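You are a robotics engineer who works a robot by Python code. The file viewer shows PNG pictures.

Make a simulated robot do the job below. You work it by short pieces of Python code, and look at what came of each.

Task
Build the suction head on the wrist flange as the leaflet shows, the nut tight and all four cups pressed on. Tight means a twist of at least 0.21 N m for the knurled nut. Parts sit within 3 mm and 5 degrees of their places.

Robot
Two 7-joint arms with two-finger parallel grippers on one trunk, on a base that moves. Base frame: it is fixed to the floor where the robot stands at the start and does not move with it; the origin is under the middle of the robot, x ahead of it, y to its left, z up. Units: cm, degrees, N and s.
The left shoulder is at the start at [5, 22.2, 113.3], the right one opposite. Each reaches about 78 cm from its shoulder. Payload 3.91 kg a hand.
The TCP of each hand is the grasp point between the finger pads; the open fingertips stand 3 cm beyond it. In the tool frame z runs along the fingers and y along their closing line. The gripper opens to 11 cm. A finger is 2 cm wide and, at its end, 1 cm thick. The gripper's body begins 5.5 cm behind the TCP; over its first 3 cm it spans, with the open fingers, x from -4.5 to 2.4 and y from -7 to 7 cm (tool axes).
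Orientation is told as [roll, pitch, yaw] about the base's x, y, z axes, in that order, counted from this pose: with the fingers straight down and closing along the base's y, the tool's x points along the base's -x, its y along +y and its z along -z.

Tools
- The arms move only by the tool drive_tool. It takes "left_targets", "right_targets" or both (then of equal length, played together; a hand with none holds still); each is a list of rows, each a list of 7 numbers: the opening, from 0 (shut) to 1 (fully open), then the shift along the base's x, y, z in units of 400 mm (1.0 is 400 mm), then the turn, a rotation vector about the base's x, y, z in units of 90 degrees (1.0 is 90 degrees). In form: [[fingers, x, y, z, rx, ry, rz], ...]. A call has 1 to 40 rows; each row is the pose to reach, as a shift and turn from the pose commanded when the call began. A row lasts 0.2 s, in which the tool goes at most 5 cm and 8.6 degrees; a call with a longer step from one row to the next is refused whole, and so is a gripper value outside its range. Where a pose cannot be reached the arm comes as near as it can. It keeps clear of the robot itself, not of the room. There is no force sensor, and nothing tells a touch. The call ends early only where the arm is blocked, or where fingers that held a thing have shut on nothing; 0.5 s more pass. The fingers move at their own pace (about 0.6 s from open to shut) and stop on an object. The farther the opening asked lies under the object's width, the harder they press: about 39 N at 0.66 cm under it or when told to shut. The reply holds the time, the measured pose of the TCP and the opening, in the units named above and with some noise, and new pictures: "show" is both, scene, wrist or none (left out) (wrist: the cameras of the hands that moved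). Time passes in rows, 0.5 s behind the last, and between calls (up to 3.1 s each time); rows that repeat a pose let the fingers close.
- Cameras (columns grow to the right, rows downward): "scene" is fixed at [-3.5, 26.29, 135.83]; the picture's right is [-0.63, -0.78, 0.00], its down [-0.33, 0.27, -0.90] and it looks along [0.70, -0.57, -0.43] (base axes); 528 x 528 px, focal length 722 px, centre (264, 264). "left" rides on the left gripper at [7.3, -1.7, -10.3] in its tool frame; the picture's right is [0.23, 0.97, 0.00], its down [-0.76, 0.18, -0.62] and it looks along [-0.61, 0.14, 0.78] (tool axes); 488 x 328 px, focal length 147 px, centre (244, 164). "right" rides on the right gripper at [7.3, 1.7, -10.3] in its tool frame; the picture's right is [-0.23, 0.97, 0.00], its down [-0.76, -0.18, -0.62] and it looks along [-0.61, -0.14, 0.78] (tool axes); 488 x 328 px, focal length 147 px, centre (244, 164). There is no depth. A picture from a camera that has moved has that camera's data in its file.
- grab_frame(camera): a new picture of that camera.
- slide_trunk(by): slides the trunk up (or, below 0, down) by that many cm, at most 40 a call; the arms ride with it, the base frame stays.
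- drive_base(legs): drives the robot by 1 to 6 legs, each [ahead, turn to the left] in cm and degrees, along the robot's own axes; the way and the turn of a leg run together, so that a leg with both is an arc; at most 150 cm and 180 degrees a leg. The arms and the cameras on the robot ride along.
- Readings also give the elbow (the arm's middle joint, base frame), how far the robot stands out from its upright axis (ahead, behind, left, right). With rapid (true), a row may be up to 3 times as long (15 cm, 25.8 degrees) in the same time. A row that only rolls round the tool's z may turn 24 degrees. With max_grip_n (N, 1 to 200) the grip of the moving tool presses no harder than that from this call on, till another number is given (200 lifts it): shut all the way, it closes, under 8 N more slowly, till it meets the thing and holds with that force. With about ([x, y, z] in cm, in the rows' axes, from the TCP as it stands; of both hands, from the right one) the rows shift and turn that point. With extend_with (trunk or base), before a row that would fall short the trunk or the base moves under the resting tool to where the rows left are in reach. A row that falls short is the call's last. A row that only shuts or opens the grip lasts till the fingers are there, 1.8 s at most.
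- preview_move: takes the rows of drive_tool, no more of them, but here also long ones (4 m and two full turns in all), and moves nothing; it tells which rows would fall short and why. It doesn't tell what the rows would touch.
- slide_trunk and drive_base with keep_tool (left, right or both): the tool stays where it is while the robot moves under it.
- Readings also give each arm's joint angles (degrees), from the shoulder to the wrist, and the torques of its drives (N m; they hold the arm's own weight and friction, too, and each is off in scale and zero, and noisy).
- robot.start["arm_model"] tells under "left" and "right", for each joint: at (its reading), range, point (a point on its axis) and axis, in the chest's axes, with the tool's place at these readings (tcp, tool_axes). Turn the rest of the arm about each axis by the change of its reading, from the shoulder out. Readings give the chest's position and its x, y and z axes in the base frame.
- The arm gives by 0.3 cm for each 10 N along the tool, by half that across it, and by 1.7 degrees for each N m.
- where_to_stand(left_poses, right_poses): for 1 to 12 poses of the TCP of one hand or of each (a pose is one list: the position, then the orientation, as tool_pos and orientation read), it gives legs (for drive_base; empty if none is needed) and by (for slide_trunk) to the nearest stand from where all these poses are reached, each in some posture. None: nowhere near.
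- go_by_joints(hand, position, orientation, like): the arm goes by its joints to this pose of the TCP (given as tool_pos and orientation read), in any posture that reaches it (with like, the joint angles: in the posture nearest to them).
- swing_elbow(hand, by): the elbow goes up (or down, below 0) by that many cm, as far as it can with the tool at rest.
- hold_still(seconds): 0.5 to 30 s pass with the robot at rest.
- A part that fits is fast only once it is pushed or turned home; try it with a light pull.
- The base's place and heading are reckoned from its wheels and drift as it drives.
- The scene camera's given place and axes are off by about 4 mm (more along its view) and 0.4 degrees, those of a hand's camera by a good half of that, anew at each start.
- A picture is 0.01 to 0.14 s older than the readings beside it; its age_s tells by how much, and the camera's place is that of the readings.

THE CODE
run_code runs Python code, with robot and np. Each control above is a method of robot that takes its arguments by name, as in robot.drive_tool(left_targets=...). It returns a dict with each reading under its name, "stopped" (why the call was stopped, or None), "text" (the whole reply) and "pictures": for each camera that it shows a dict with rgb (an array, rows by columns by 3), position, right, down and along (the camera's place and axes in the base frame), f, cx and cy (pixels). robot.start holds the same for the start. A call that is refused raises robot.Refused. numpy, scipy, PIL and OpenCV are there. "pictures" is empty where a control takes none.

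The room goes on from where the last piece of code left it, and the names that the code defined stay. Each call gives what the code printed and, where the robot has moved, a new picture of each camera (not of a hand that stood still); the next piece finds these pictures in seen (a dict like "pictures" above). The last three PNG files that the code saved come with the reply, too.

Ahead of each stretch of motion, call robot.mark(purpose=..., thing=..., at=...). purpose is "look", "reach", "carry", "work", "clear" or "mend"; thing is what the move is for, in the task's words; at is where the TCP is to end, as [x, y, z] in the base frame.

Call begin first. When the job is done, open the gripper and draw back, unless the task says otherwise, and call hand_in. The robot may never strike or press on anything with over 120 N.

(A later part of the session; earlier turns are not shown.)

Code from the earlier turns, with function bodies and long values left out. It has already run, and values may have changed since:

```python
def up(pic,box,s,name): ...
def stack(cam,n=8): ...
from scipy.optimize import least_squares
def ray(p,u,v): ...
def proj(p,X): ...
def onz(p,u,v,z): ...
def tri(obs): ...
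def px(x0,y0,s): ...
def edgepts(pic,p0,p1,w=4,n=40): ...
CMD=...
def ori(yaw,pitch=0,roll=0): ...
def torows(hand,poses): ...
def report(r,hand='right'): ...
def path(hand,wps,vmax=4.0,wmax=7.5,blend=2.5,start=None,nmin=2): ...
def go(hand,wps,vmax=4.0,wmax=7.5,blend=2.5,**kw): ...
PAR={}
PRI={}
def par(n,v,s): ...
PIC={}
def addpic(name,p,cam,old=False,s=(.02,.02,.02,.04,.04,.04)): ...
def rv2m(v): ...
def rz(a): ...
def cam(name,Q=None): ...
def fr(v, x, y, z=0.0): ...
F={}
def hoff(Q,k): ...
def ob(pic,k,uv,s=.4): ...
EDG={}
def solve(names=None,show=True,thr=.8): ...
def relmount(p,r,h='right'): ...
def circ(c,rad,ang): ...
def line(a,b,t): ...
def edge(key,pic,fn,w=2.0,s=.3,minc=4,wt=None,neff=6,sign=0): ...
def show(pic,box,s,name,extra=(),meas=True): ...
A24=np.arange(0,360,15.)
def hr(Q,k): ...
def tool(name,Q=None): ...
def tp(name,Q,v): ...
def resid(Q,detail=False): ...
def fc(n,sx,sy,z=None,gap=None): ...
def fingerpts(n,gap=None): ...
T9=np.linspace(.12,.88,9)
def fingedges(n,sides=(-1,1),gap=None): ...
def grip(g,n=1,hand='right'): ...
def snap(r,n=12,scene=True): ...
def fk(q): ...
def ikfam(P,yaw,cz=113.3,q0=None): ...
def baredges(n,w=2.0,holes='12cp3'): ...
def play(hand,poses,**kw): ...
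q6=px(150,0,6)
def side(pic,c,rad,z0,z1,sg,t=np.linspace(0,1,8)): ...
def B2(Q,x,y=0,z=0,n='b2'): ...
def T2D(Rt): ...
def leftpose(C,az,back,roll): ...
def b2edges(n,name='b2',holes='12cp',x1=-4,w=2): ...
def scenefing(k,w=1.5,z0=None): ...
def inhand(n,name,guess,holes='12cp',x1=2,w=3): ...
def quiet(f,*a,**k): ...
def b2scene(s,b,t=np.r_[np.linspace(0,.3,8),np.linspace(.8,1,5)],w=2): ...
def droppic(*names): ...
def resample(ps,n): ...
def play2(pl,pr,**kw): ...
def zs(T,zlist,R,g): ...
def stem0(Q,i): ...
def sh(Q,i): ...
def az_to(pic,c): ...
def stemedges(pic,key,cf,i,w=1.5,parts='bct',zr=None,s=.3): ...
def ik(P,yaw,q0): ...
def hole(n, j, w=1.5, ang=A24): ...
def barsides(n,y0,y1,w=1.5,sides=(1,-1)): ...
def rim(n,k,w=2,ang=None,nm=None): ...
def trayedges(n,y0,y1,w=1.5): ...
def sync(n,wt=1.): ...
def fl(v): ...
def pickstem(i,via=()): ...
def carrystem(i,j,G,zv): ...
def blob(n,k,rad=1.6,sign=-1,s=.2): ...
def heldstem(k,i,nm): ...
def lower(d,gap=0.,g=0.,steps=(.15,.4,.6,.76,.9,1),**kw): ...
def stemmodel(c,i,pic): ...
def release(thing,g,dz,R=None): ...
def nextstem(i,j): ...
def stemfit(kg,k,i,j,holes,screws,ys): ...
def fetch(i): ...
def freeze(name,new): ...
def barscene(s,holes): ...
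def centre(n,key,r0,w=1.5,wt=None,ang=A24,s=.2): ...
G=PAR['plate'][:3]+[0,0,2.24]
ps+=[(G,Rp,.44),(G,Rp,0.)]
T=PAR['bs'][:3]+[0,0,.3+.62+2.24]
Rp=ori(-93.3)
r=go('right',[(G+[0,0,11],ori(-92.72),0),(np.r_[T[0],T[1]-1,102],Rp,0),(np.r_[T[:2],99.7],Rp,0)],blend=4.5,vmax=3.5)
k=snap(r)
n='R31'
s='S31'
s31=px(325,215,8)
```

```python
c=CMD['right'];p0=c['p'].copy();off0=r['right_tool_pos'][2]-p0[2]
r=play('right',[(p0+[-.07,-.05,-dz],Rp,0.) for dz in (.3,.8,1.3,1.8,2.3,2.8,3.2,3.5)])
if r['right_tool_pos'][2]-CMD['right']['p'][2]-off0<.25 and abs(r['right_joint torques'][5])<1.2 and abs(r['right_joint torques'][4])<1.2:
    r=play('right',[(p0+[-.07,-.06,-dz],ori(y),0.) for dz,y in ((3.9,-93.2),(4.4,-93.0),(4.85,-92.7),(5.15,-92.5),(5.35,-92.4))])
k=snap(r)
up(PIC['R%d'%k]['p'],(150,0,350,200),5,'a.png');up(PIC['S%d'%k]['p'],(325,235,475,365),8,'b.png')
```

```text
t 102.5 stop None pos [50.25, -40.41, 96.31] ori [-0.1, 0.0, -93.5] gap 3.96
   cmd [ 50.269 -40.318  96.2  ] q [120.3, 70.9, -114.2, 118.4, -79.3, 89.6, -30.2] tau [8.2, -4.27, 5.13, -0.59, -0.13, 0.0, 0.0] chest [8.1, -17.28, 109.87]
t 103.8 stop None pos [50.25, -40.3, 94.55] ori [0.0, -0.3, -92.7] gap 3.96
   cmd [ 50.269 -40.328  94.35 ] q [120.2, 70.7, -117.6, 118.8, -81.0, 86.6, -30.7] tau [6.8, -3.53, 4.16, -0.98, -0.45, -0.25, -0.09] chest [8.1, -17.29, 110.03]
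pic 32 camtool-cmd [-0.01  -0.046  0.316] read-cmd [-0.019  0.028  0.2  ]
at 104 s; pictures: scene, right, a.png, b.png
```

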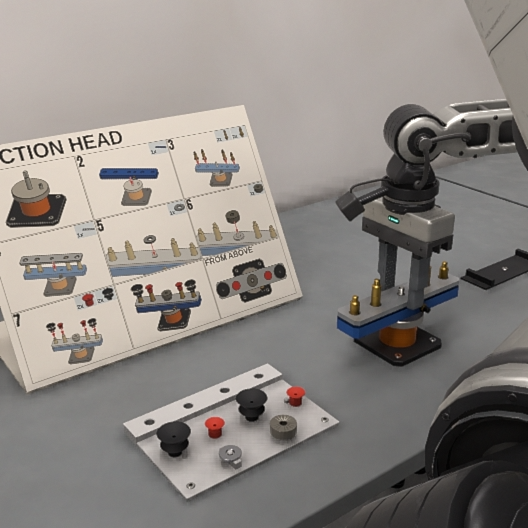

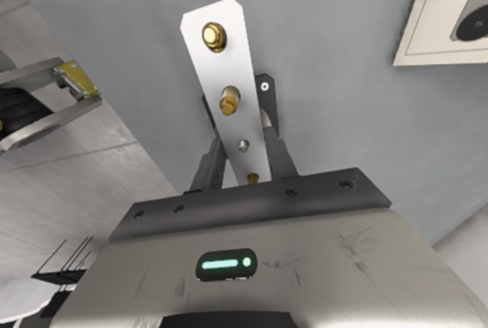

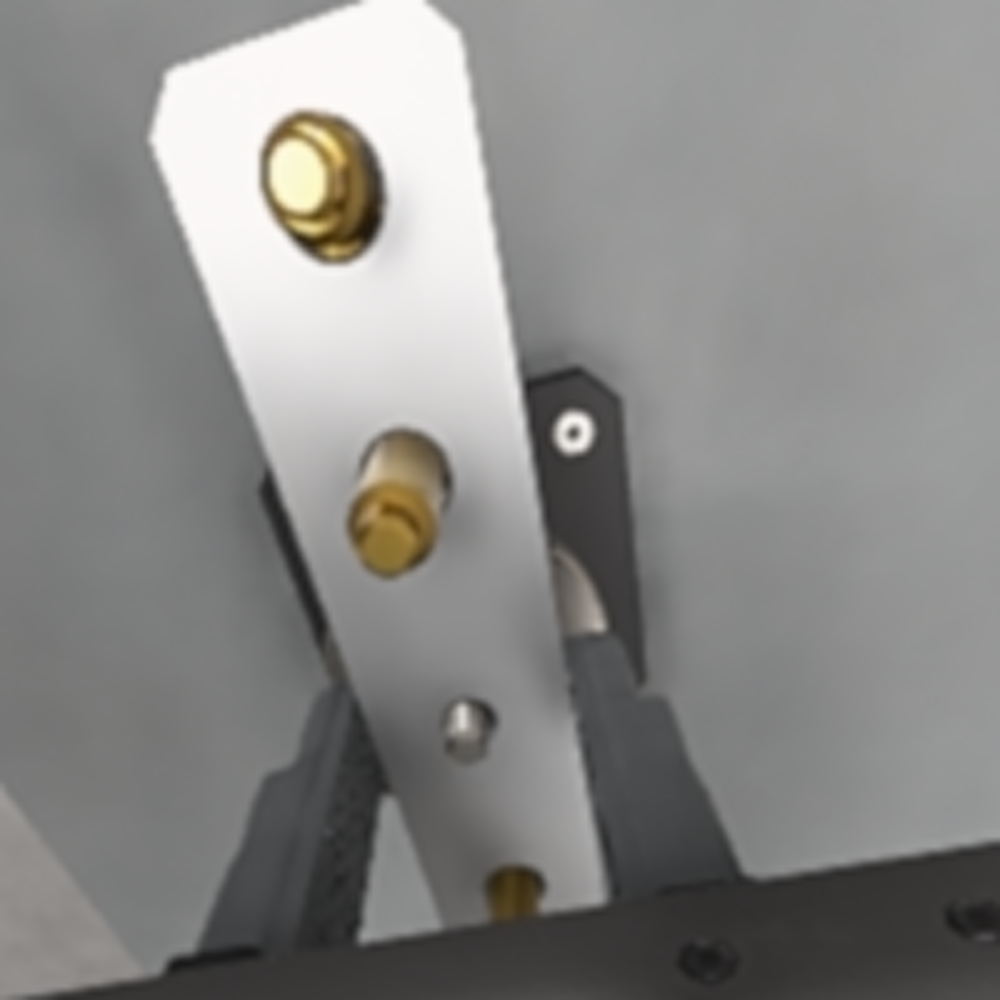

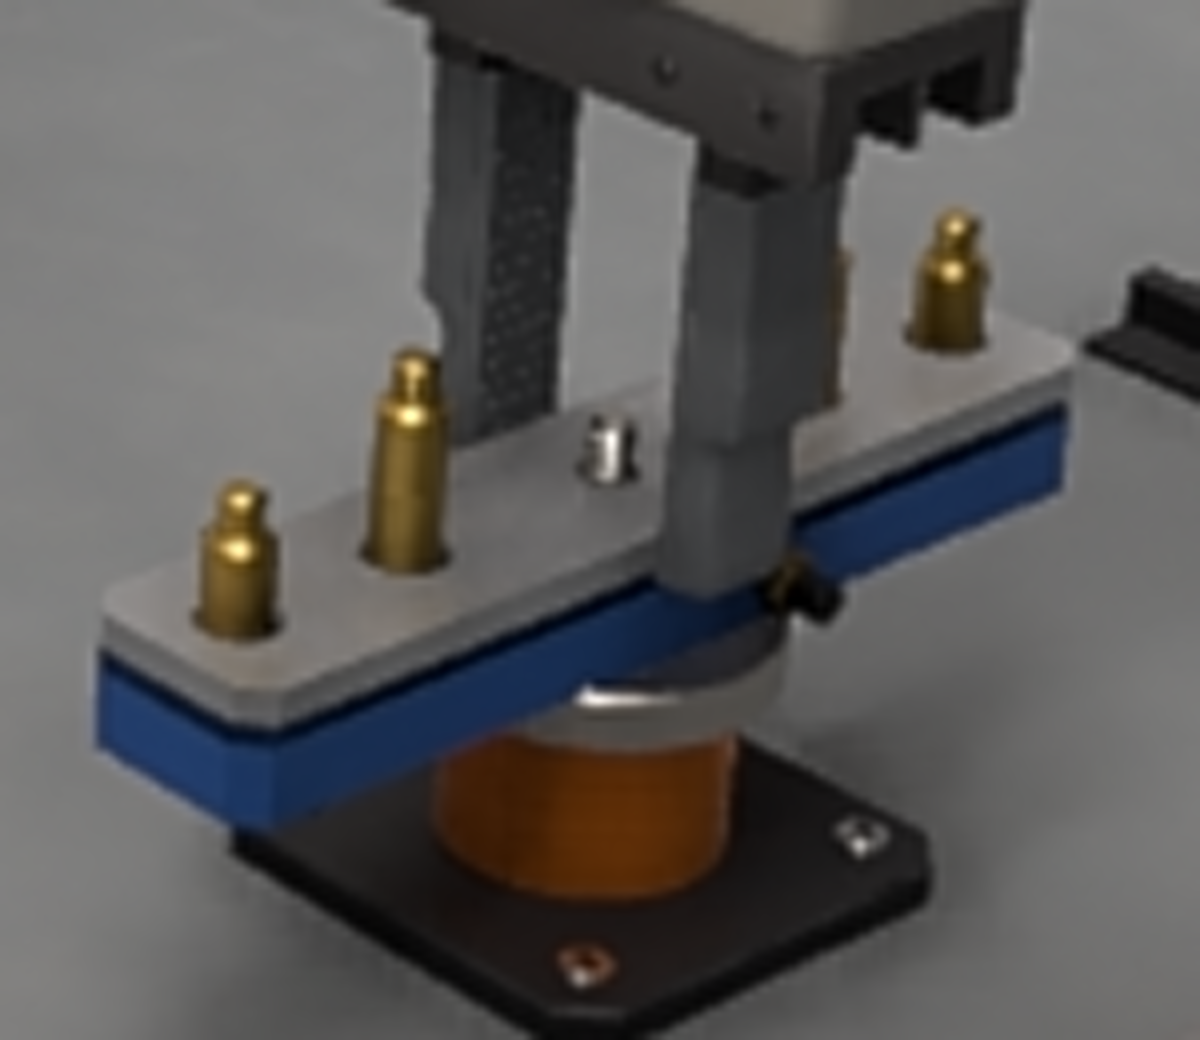

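```python
n='R26'
for w in (3,1.3):
    rim(n,'blackL',w);rim(n,'redL',w);blob(n,'tscrewL',1.6,s=.4);quiet(solve,['n_'+n])
for w in (2,1.2):
    for n in ('R23','R26'): rim(n,'washer',w)
    rim('S31','washer',w);rim('R23','nut',w,np.r_[np.arange(60,121,10.),np.arange(240,301,10.)])
    EDG.pop(('R23','rimnut'),None)
    quiet(solve,['washer','rad'])
ob('R16','washer',px(135,0,8)(187,308),.3)
solve(show=['washer','nut','blackL','blackR','redL','redR','rad','tray'],thr=.7)
show('R23',(135,75,215,200),9,'a.png');show('S31',(205,410,305,475),12,'b.png',[circ(PAR['washer']-[0,0,.25],1.2,np.arange(60,230,15.)),circ(np.r_[PAR['nut'][:2],PAR['tray'][2]],1.5,np.arange(60,230,15.))])
```

```text
tray [ 49.901 -12.27   85.479  -2.668] +- [0.028 0.03  0.037 0.06 ]
blackL [50.01  -4.786 88.252] +- [0.031 0.031 0.03 ]
blackR [ 49.54  -14.771  88.226] +- [0.029 0.031 0.032]
redL [49.791 -9.853 86.999] +- [0.029 0.03  0.029]
redR [ 48.43  -20.404  87.007] +- [0.028 0.031 0.029]
nut [ 45.012 -15.562  87.004] +- [0.031 0.032 0.036]
washer [45.319 -8.562 86.542] +- [0.031 0.031 0.03 ]
rad [1.753 1.064 1.498 1.197] +- [0.007 0.005 0.014 0.009]
rms 0.2665697523218829 big {('R12', 'b123'): np.float64(0.73), ('R13', 'b131'): np.float64(0.73), ('S16', 'f2'): np.float64(0.92), ('S16', 'f3'): np.float64(0.89)}
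at 104 s; pictures: a.png, b.png
```

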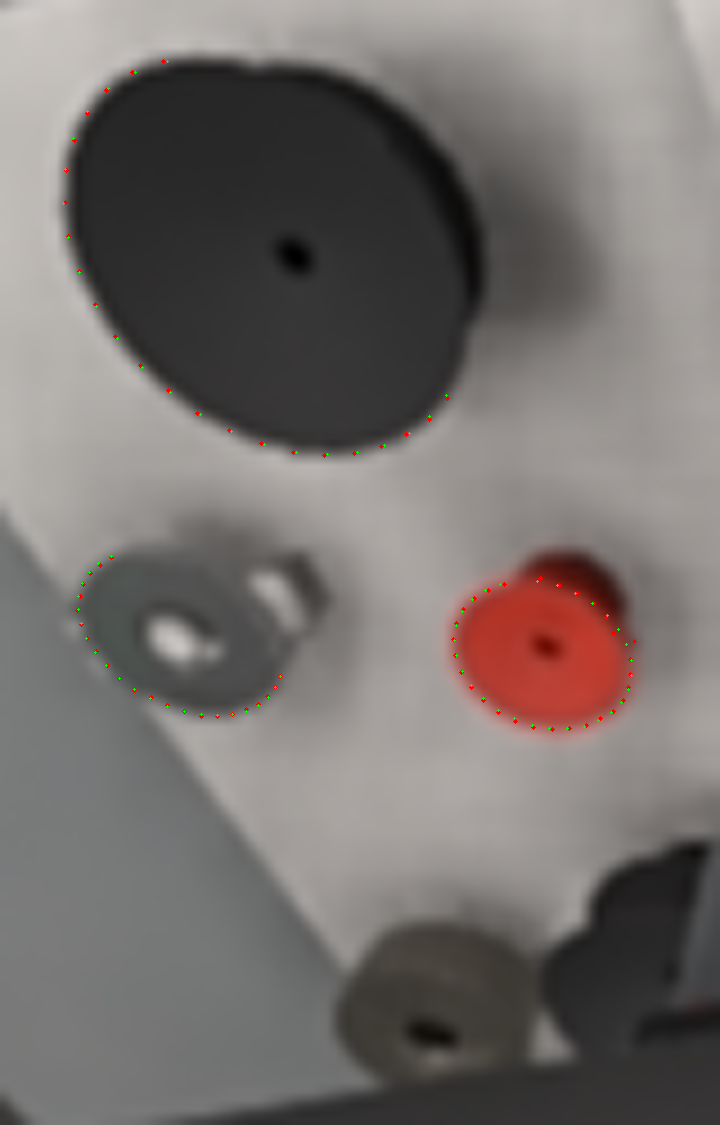

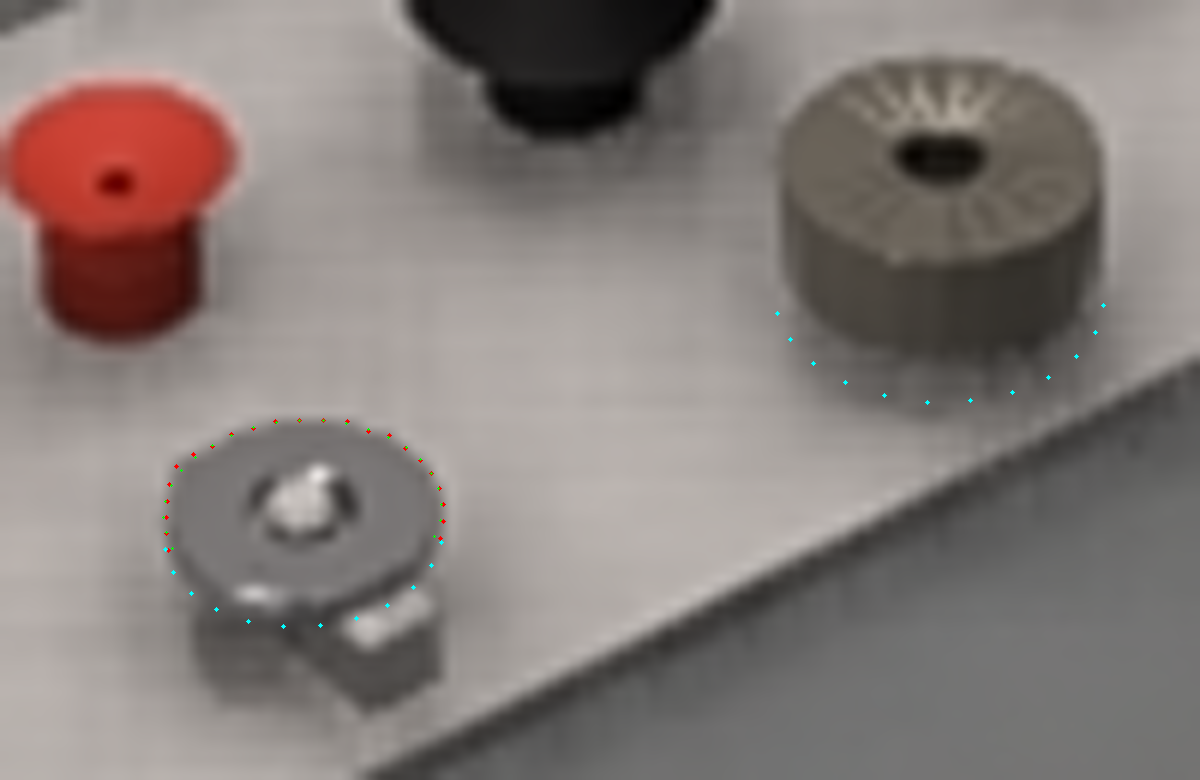

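```python
CMD['right']['p']=CMD['right']['p']+[.03,0,.08]
r=release('clamp plate',.46,5.)
R0_=ori(-2.6);c=CMD['right']
G=PAR['washer']+[0,0,2.55]
robot.mark(purpose='reach',thing='washer',at=fl(G))
r=go('right',[(c['p']+[-.5,4,2],ori(-82),.44),(np.r_[G[:2],97],R0_,.33),(G,R0_,.33)],blend=4,wmax=8.3)
k=snap(r);n='R%d'%k
for w in (3,1.3):
    rim(n,'washer',w,np.r_[np.arange(-60,-24,7.),np.arange(25,61,7.)]);rim(n,'redL',w);blob(n,'tscrewL',1.6,s=.4);rim(n,'nut',w);scenefing(k,w,1.5);quiet(solve,['n_'+n])
print('washer in tool',tool(n)[1].T@(PAR['washer']-tool(n)[0]),tool(n)[0]-PIC[n]['cmd']['p'])
show(n,(150,70,350,200),6,'a.png',[fingerpts(n)]);show('S%d'%k,(190,400,290,490),9,'b.png',[fingerpts(n)]);up(PIC['S%d'%k]['p'],(325,235,475,365),8,'c.png')
```

```text
t 105.5 stop None pos [50.1, -40.39, 99.38] ori [0.0, -0.3, -92.7] gap 5.06
   cmd [ 50.299 -40.328  99.43 ] q [124.5, 70.1, -112.9, 117.2, -75.6, 93.8, -31.0] tau [8.36, -4.31, 5.21, -0.62, 0.0, 0.02, 0.02] chest [8.15, -17.32, 110.02]
t 108.9 stop None pos [45.32, -8.54, 88.89] ori [-0.1, -0.3, -2.6] gap 3.74
   cmd [45.319 -8.562 89.092] q [101.5, 11.0, -106.2, 99.6, -80.9, 74.7, -80.5] tau [11.97, 0.89, 5.02, -0.08, -0.1, -0.19, 0.02] chest [8.15, -17.31, 110.07]
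pic 33 camtool-cmd [ 0.059 -0.005  0.034] read-cmd [ 0.001  0.022 -0.202]
washer in tool [ 0.123 -0.009  2.499] [ 0.114  0.011 -0.05 ]
at 109 s; pictures: scene, right, a.png, b.png, c.png
```

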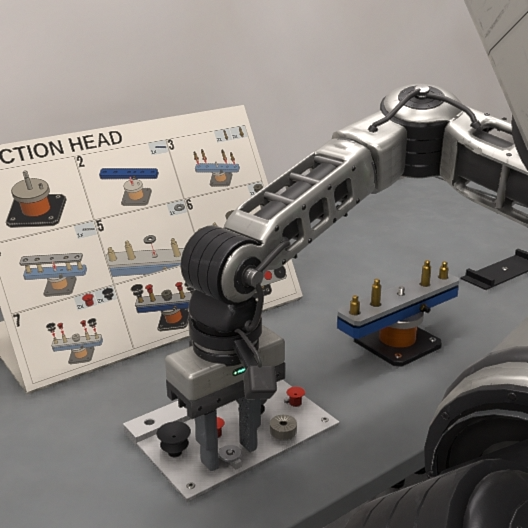

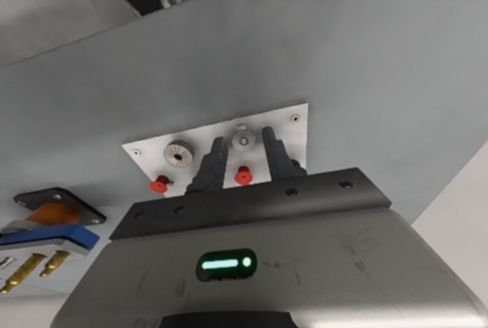

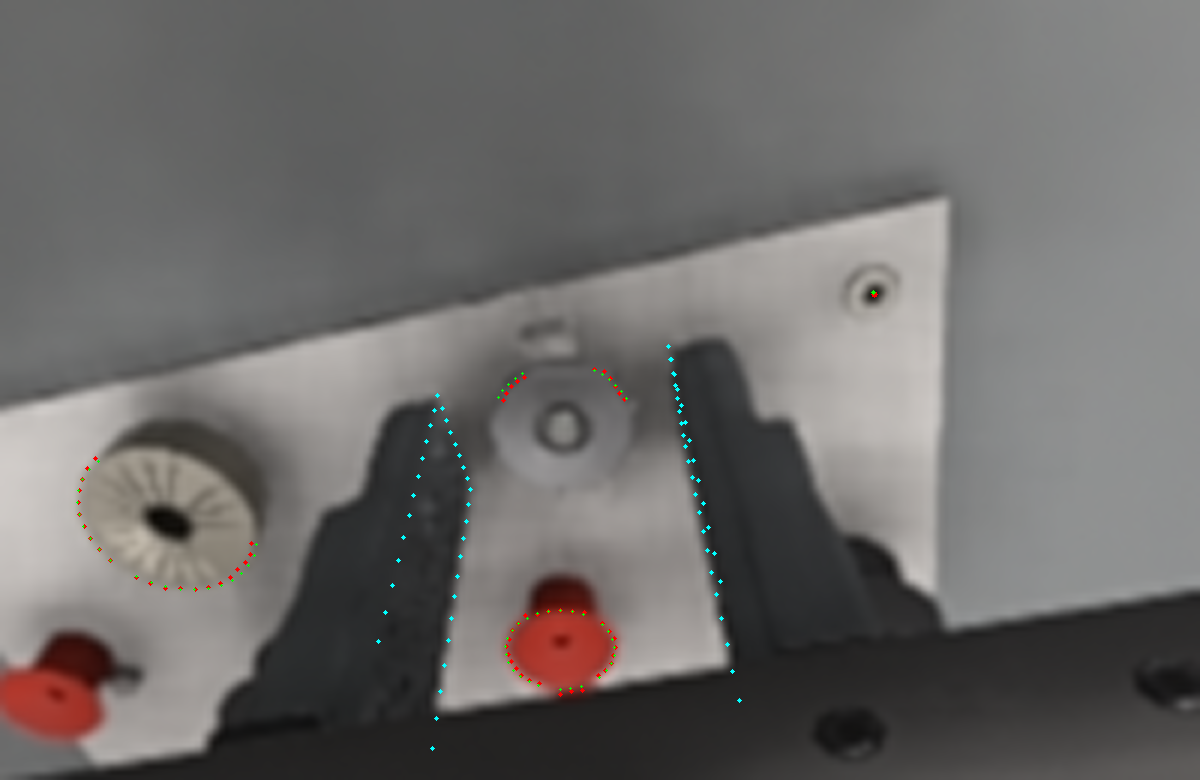

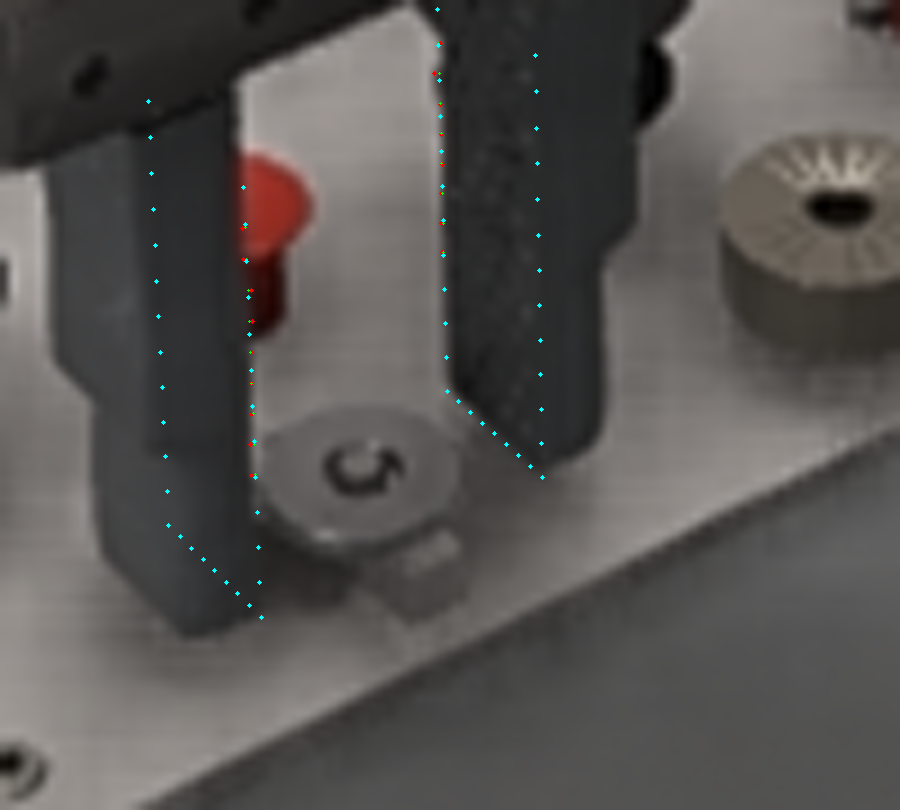

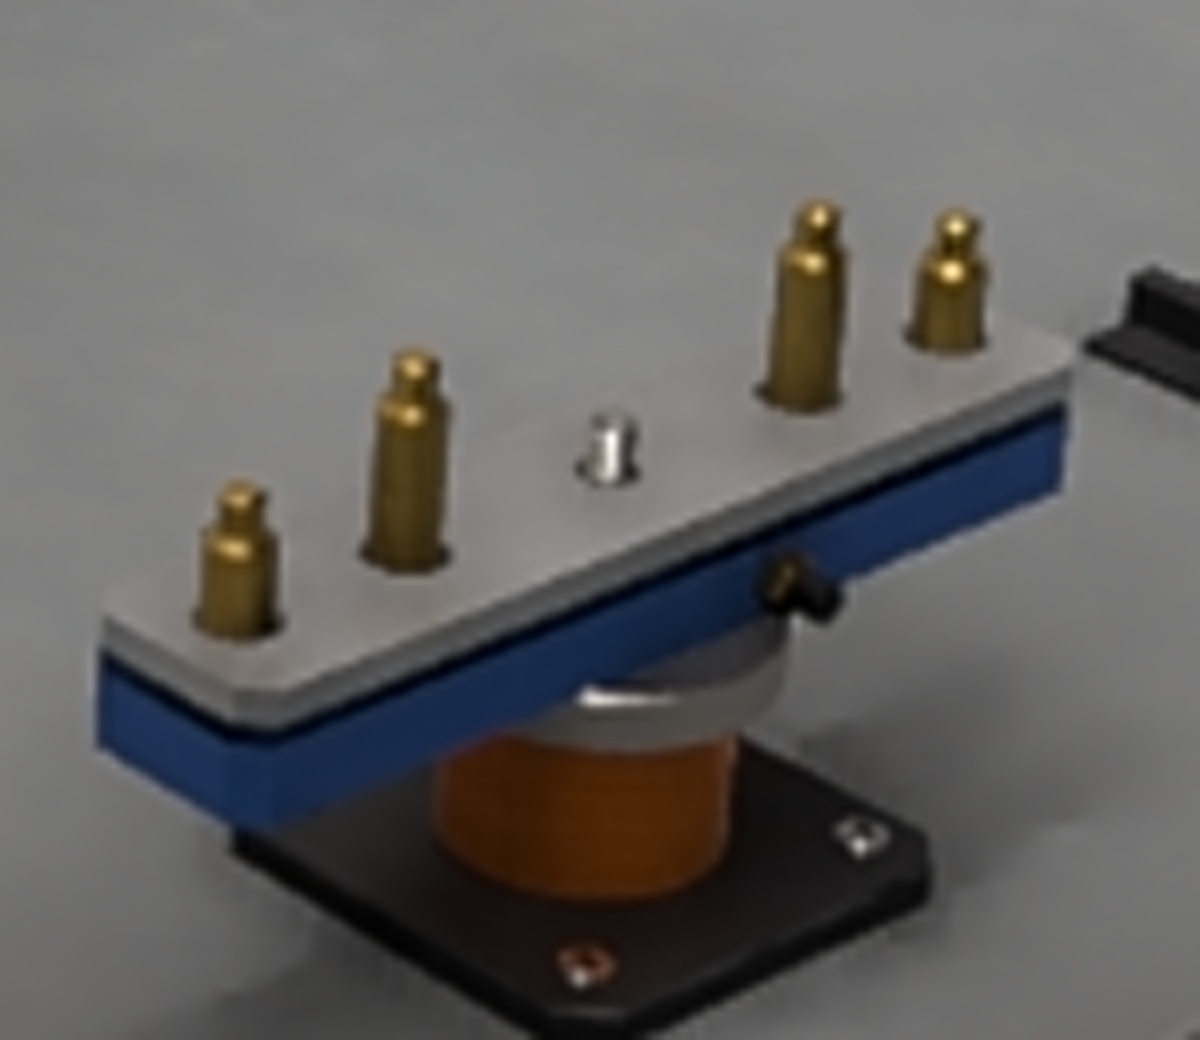

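```python
c=CMD['right']
r=play('right',[(c['p'],c['R'],0.)],max_grip_n=20)
assert 2.2<r['right_finger_gap']<2.55
T=np.r_[PAR['fl'][:2]+[.06,0],95.5]
robot.mark(purpose='carry',thing='washer',at=fl(T))
G=c['p']
r=play('right',[(G+[0,0,.5],R0_,0.)]+path('right',[(np.r_[G[:2],97],R0_,0),([47,-34,101],R0_,0),(np.r_[T[:2],101],R0_,0),(np.r_[T[:2],97.1],R0_,0)],blend=3,start=dict(p=G+[0,0,.5],R=R0_,g=0)))
k=snap(r);n='R%d'%k
ex=[circ(tp(n,PAR,[.12,0,2.5]),1.2,A24),circ(tp(n,PAR,[.12,0,2.5]),.43,A24[::2]),line(F['studbase'](PAR),F['studtop'](PAR),np.linspace(.7,1,4))]
show(n,(130,50,360,200),6,'a.png',ex);show('S%d'%k,(365,250,440,320),14,'b.png',ex)
```

```text
t 110.1 stop None pos [45.3, -8.56, 88.87] ori [-0.1, -0.3, -2.6] gap 2.3
   cmd [45.319 -8.562 89.092] q [101.5, 11.1, -106.2, 99.7, -81.0, 74.6, -80.5] tau [12.2, 0.37, 5.33, -0.55, -0.02, -0.09, -0.04] chest [8.15, -17.32, 110.07]
t 113.3 stop None pos [50.21, -40.28, 97.08] ori [-0.1, -0.2, -2.6] gap 2.3
   cmd [ 50.373 -40.314  97.1  ] q [113.9, 71.6, -105.2, 118.2, -80.1, 93.2, -120.5] tau [8.43, -2.9, 5.29, -0.15, -0.04, -0.1, 0.0] chest [8.13, -17.42, 110.07]
pic 34 camtool-cmd [-0.165 -0.075 -0.057] read-cmd [-0.163  0.034 -0.02 ]
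at 113 s; pictures: scene, right, a.png, b.png
```

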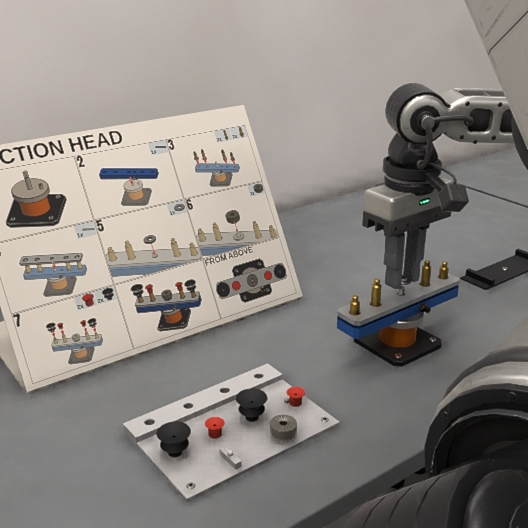

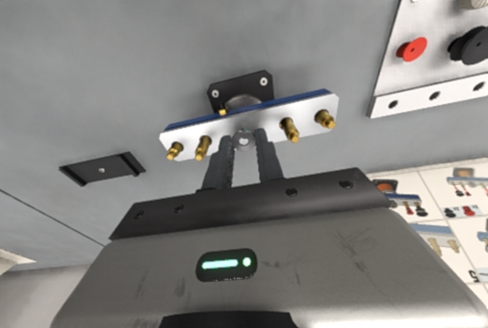

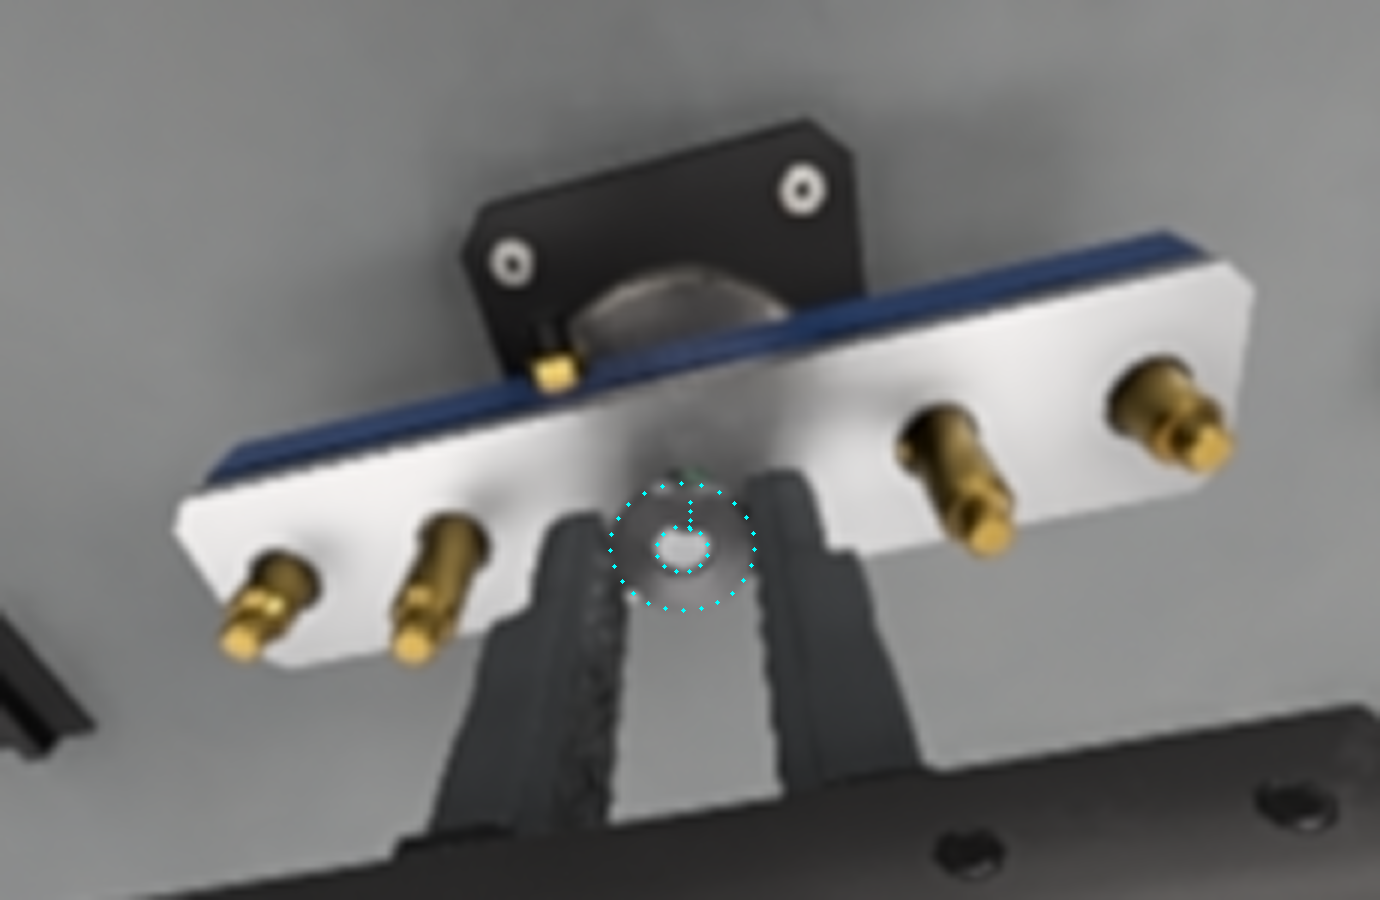

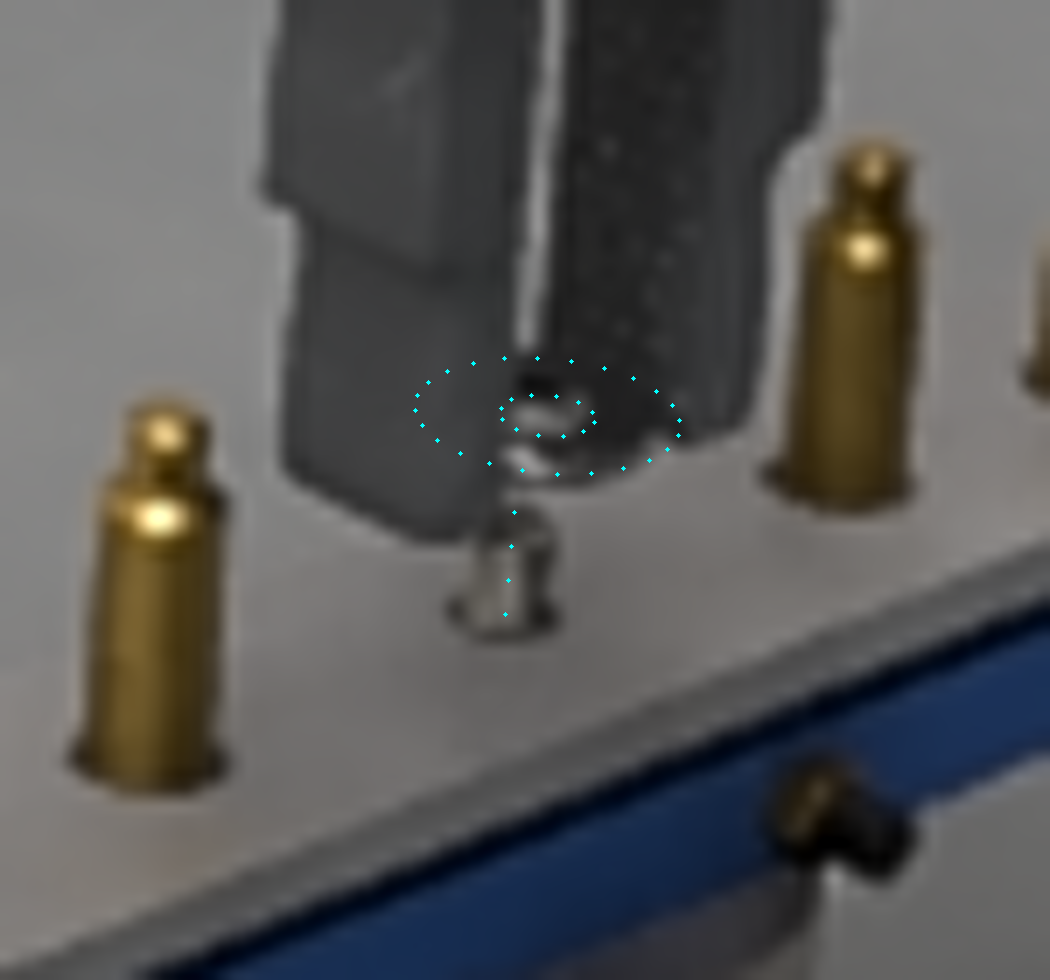

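```python
n='R34';q34=px(130,50,6);q5=px(150,0,5);s33=px(325,235,8)
ob(n,'fs2',q34(803,189),.2);ob(n,'fs3',q34(512,263),.2)
par('ps',np.r_[PAR['fl'][:2],92.35,-2.7],[.05,.05,.2,2])
par('toph',[3.4,4.6],.2)
for i in (1,2,3,4):
    par('top%d'%i,fr(np.r_[PAR['bs'][:3],-2.9],0,hoff(PAR,str(i)))[:2],.12)
    F['top%d'%i]=lambda Q,i=i:np.r_[Q['top%d'%i],91.35+Q['toph'][0 if i in(1,4) else 1]]
for i,uv in ((1,q34(1211,451)),(2,q34(989,535)),(3,q34(412,646)),(4,q34(240,642))): ob(n,'top%d'%i,uv,.3)
ob('R32','top1',q5(298,176),.3);ob('R32','top2',q5(387,546),.3);ob('R32','fs1',q5(574,433),.2)
def plateedges(n,sides,t,w=2):
    for sx in sides: edge('pse%d'%sx,n,lambda Q,sx=sx:line(fr(Q['ps'],sx*Q['pdim'][0],8.7),fr(Q['ps'],sx*Q['pdim'][0],-8.7),t),w=w,neff=4,minc=6)
for w in (2.5,1.2):
    plateedges(n,(1,-1),np.r_[np.linspace(0.06,.15,4),np.linspace(.3,.35,3),np.linspace(.66,.72,3),np.linspace(.85,.95,4)],w)
    plateedges('R32',(1,-1),np.linspace(0,.25,10),w)
    plateedges('S33',(-1,),np.linspace(0,1,20),1.4)
    edge('psb','S33',lambda Q:line(fr(Q['ps'],-Q['pdim'][0],8.7,-Q['pdim'][1]),fr(Q['ps'],-Q['pdim'][0],-8.7,-Q['pdim'][1]),np.linspace(0,1,15)),w=1.4,neff=4)
    for i in (1,2,3,4):
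        for sg in (1,-1): edge('nip%d%d'%(i,sg),'S33',lambda Q,sg=sg,i=i:side('S33',F['top%d'%i](Q),.53,F['top%d'%i](Q)[2]-1.8,F['top%d'%i](Q)[2]-1.2,sg),w=1.5,wt=[1,0,-1],neff=2)
    quiet(solve,['ps','n_R34','n_R32','toph']+['top%d'%i for i in (1,2,3,4)])
par('hw',[.12,0,2.5],[.06,.02,.05]);F['hw']=lambda Q:tp('R34',Q,Q['hw']);ob(n,'hw',q34(682,551),.3)
solve(show=['ps','fl','n_R34','toph','top1','top2','top3','top4','hw','c_right','pdim'],thr=.8)
d=F['hw'](PAR)-np.r_[PAR['fl'][:2],PAR['ps'][2]];print(d,tool(n)[0],tool(n)[0]-PIC[n]['cmd']['p'])
```

```text
c_right [-0.011  0.131 -0.016  0.327  0.036 -0.049 -0.176] +- [0.022 0.024 0.033 0.057 0.052 0.041 0.156]
fl [ 50.294 -40.314  89.945  -2.712] +- [0.017 0.02  0.026 0.105]
pdim [2.03  0.659] +- [0.006 0.024]
n_R34 [ 0.112  0.022  0.031  0.035 -0.121 -0.001] +- [0.029 0.032 0.033 0.069 0.068 0.067]
ps [ 50.338 -40.316  92.397  -2.572] +- [0.021 0.05  0.028 0.116]
toph [3.276 4.424] +- [0.052 0.047]
top1 [ 50.738 -32.092] +- [0.023 0.026]
top2 [ 50.552 -35.705] +- [0.022 0.025]
top3 [ 50.115 -44.931] +- [0.036 0.043]
top4 [ 49.91  -48.503] +- [0.039 0.052]
hw [ 0.113 -0.004  2.494] +- [0.037 0.017 0.046]
rms 0.26700058004480604 big {('S16', 'f2'): np.float64(0.91), ('S16', 'f3'): np.float64(0.91)}
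[-0.05  -0.059  2.198] [ 50.35  -40.366  97.09 ] [-0.023 -0.051 -0.01 ]
at 113 s; pictures: none, as the robot has not moved
```

```python
r=lower(np.array([-.06,-.06,1.6]),0,steps=(.18,.45,.7,.88,1))
k=snap(r,8);n='R%d'%k
up(PIC[n]['p'],(200,100,290,175),11,'a.png');up(PIC['S%d'%k]['p'],(365,250,440,320),12,'b.png')
```

```text
t 114.6 stop None pos [50.44, -40.26, 95.55] ori [-0.1, -0.2, -2.7] gap 2.3
   cmd [ 50.433 -40.254  95.5  ] q [111.9, 71.7, -106.0, 118.6, -81.9, 91.0, -120.2] tau [7.9, -3.23, 4.98, -0.37, -0.1, -0.14, -0.03] chest [8.13, -17.42, 110.07]
pic 35 camtool-cmd [ 0.009 -0.044  0.134] read-cmd [ 0.007 -0.006  0.05 ]
at 115 s; pictures: scene, right, a.png, b.png
```

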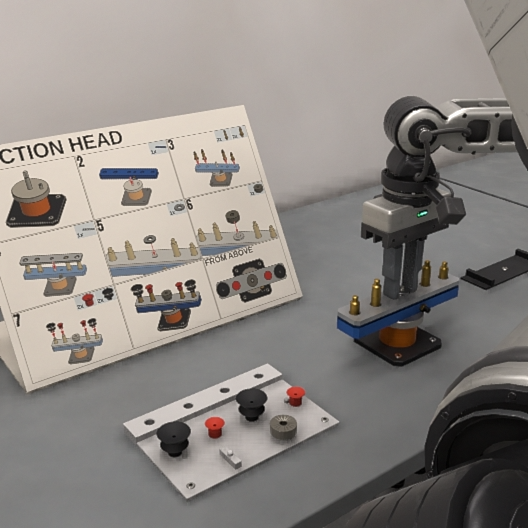

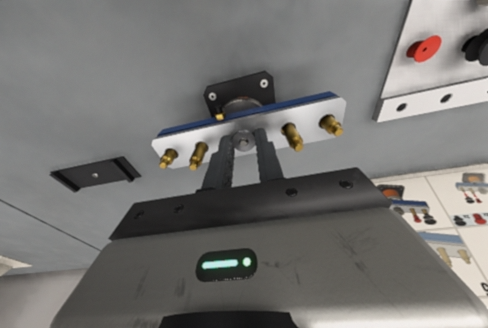

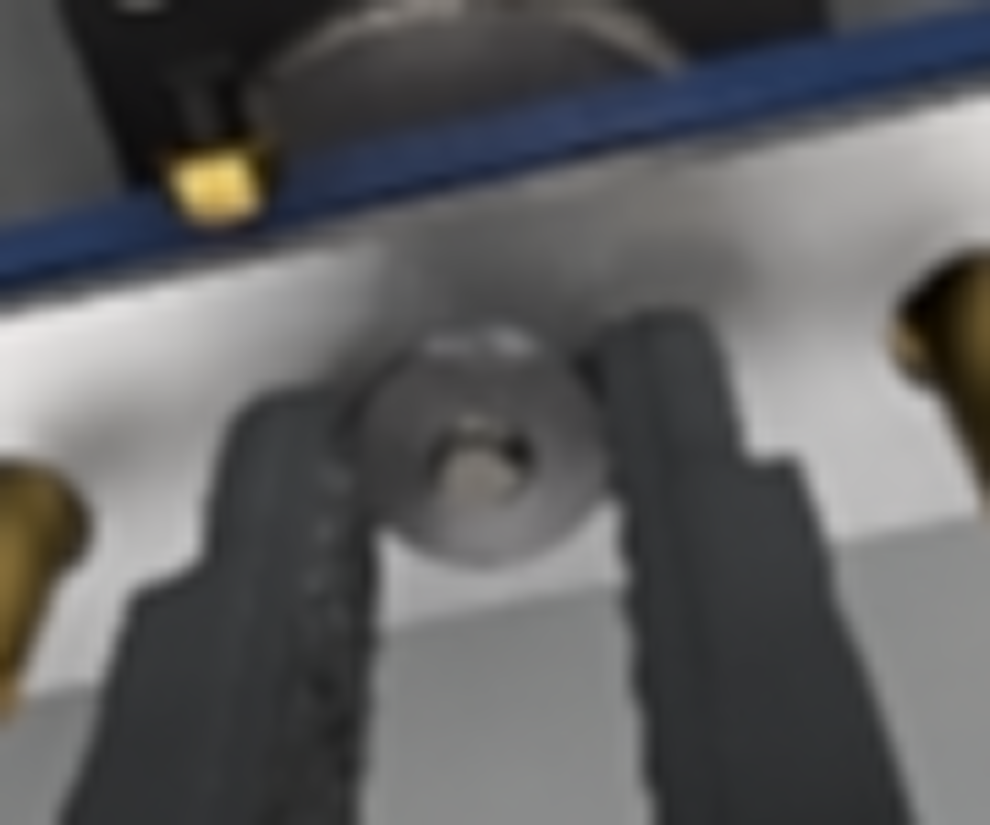

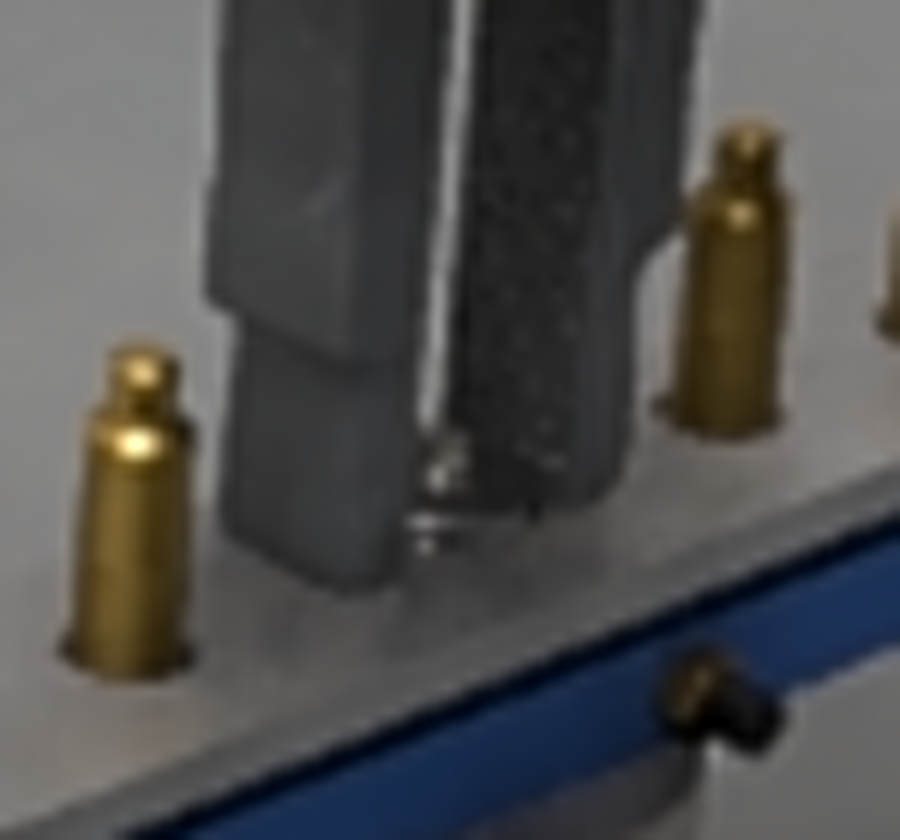

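```python
r=release('washer',.3,4.6)
c=CMD['right']
G=PAR['nut']+[0,0,1.97]
robot.mark(purpose='reach',thing='knurled nut',at=fl(G))
r=go('right',[(c['p']+[-2.5,5,.8],R0_,.37),(np.r_[G[:2],96.5],R0_,.37),(G,R0_,.37)],blend=4,max_grip_n=200)
k=snap(r);n='R%d'%k
for w in (3,1.3):
    rim(n,'redR',w);rim(n,'redL',w,np.arange(-60,61,12.));blob(n,'tscrewR',1.6,s=.4);rim(n,'nut',w,np.arange(115,246,10.));scenefing(k,w,1.);quiet(solve,['n_'+n])
print('nut in tool',tool(n)[1].T@(PAR['nut']-tool(n)[0]),tool(n)[0]-PIC[n]['cmd']['p'])
show(n,(150,70,350,200),6,'a.png',[fingerpts(n),PAR['nut']]);show('S%d'%k,(235,370,335,460),9,'b.png',[fingerpts(n)]);up(PIC['S%d'%k]['p'],(365,250,440,320),12,'c.png')
```

```text
t 116.1 stop None pos [50.32, -40.26, 100.15] ori [-0.1, -0.1, -2.6] gap 3.3
   cmd [ 50.433 -40.254 100.1  ] q [115.9, 70.8, -101.6, 116.4, -76.9, 97.8, -120.6] tau [8.61, -3.96, 5.32, -0.98, 0.06, 0.03, 0.02] chest [8.13, -17.42, 110.07]
t 118.8 stop None pos [44.96, -15.69, 89.0] ori [0.0, -0.1, -2.7] gap 4.02
   cmd [ 44.972 -15.572  88.999] q [103.1, 24.5, -108.2, 112.8, -83.8, 73.9, -80.6] tau [11.45, -0.78, 5.02, -0.53, -0.12, -0.12, 0.02] chest [8.12, -17.43, 110.06]
pic 36 camtool-cmd [ 0.021 -0.176  0.038] read-cmd [-0.012 -0.118  0.001]
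nut in tool [0.073 0.13  1.933] [ 0.063 -0.132 -0.037]
at 119 s; pictures: scene, right, a.png, b.png, c.png
```

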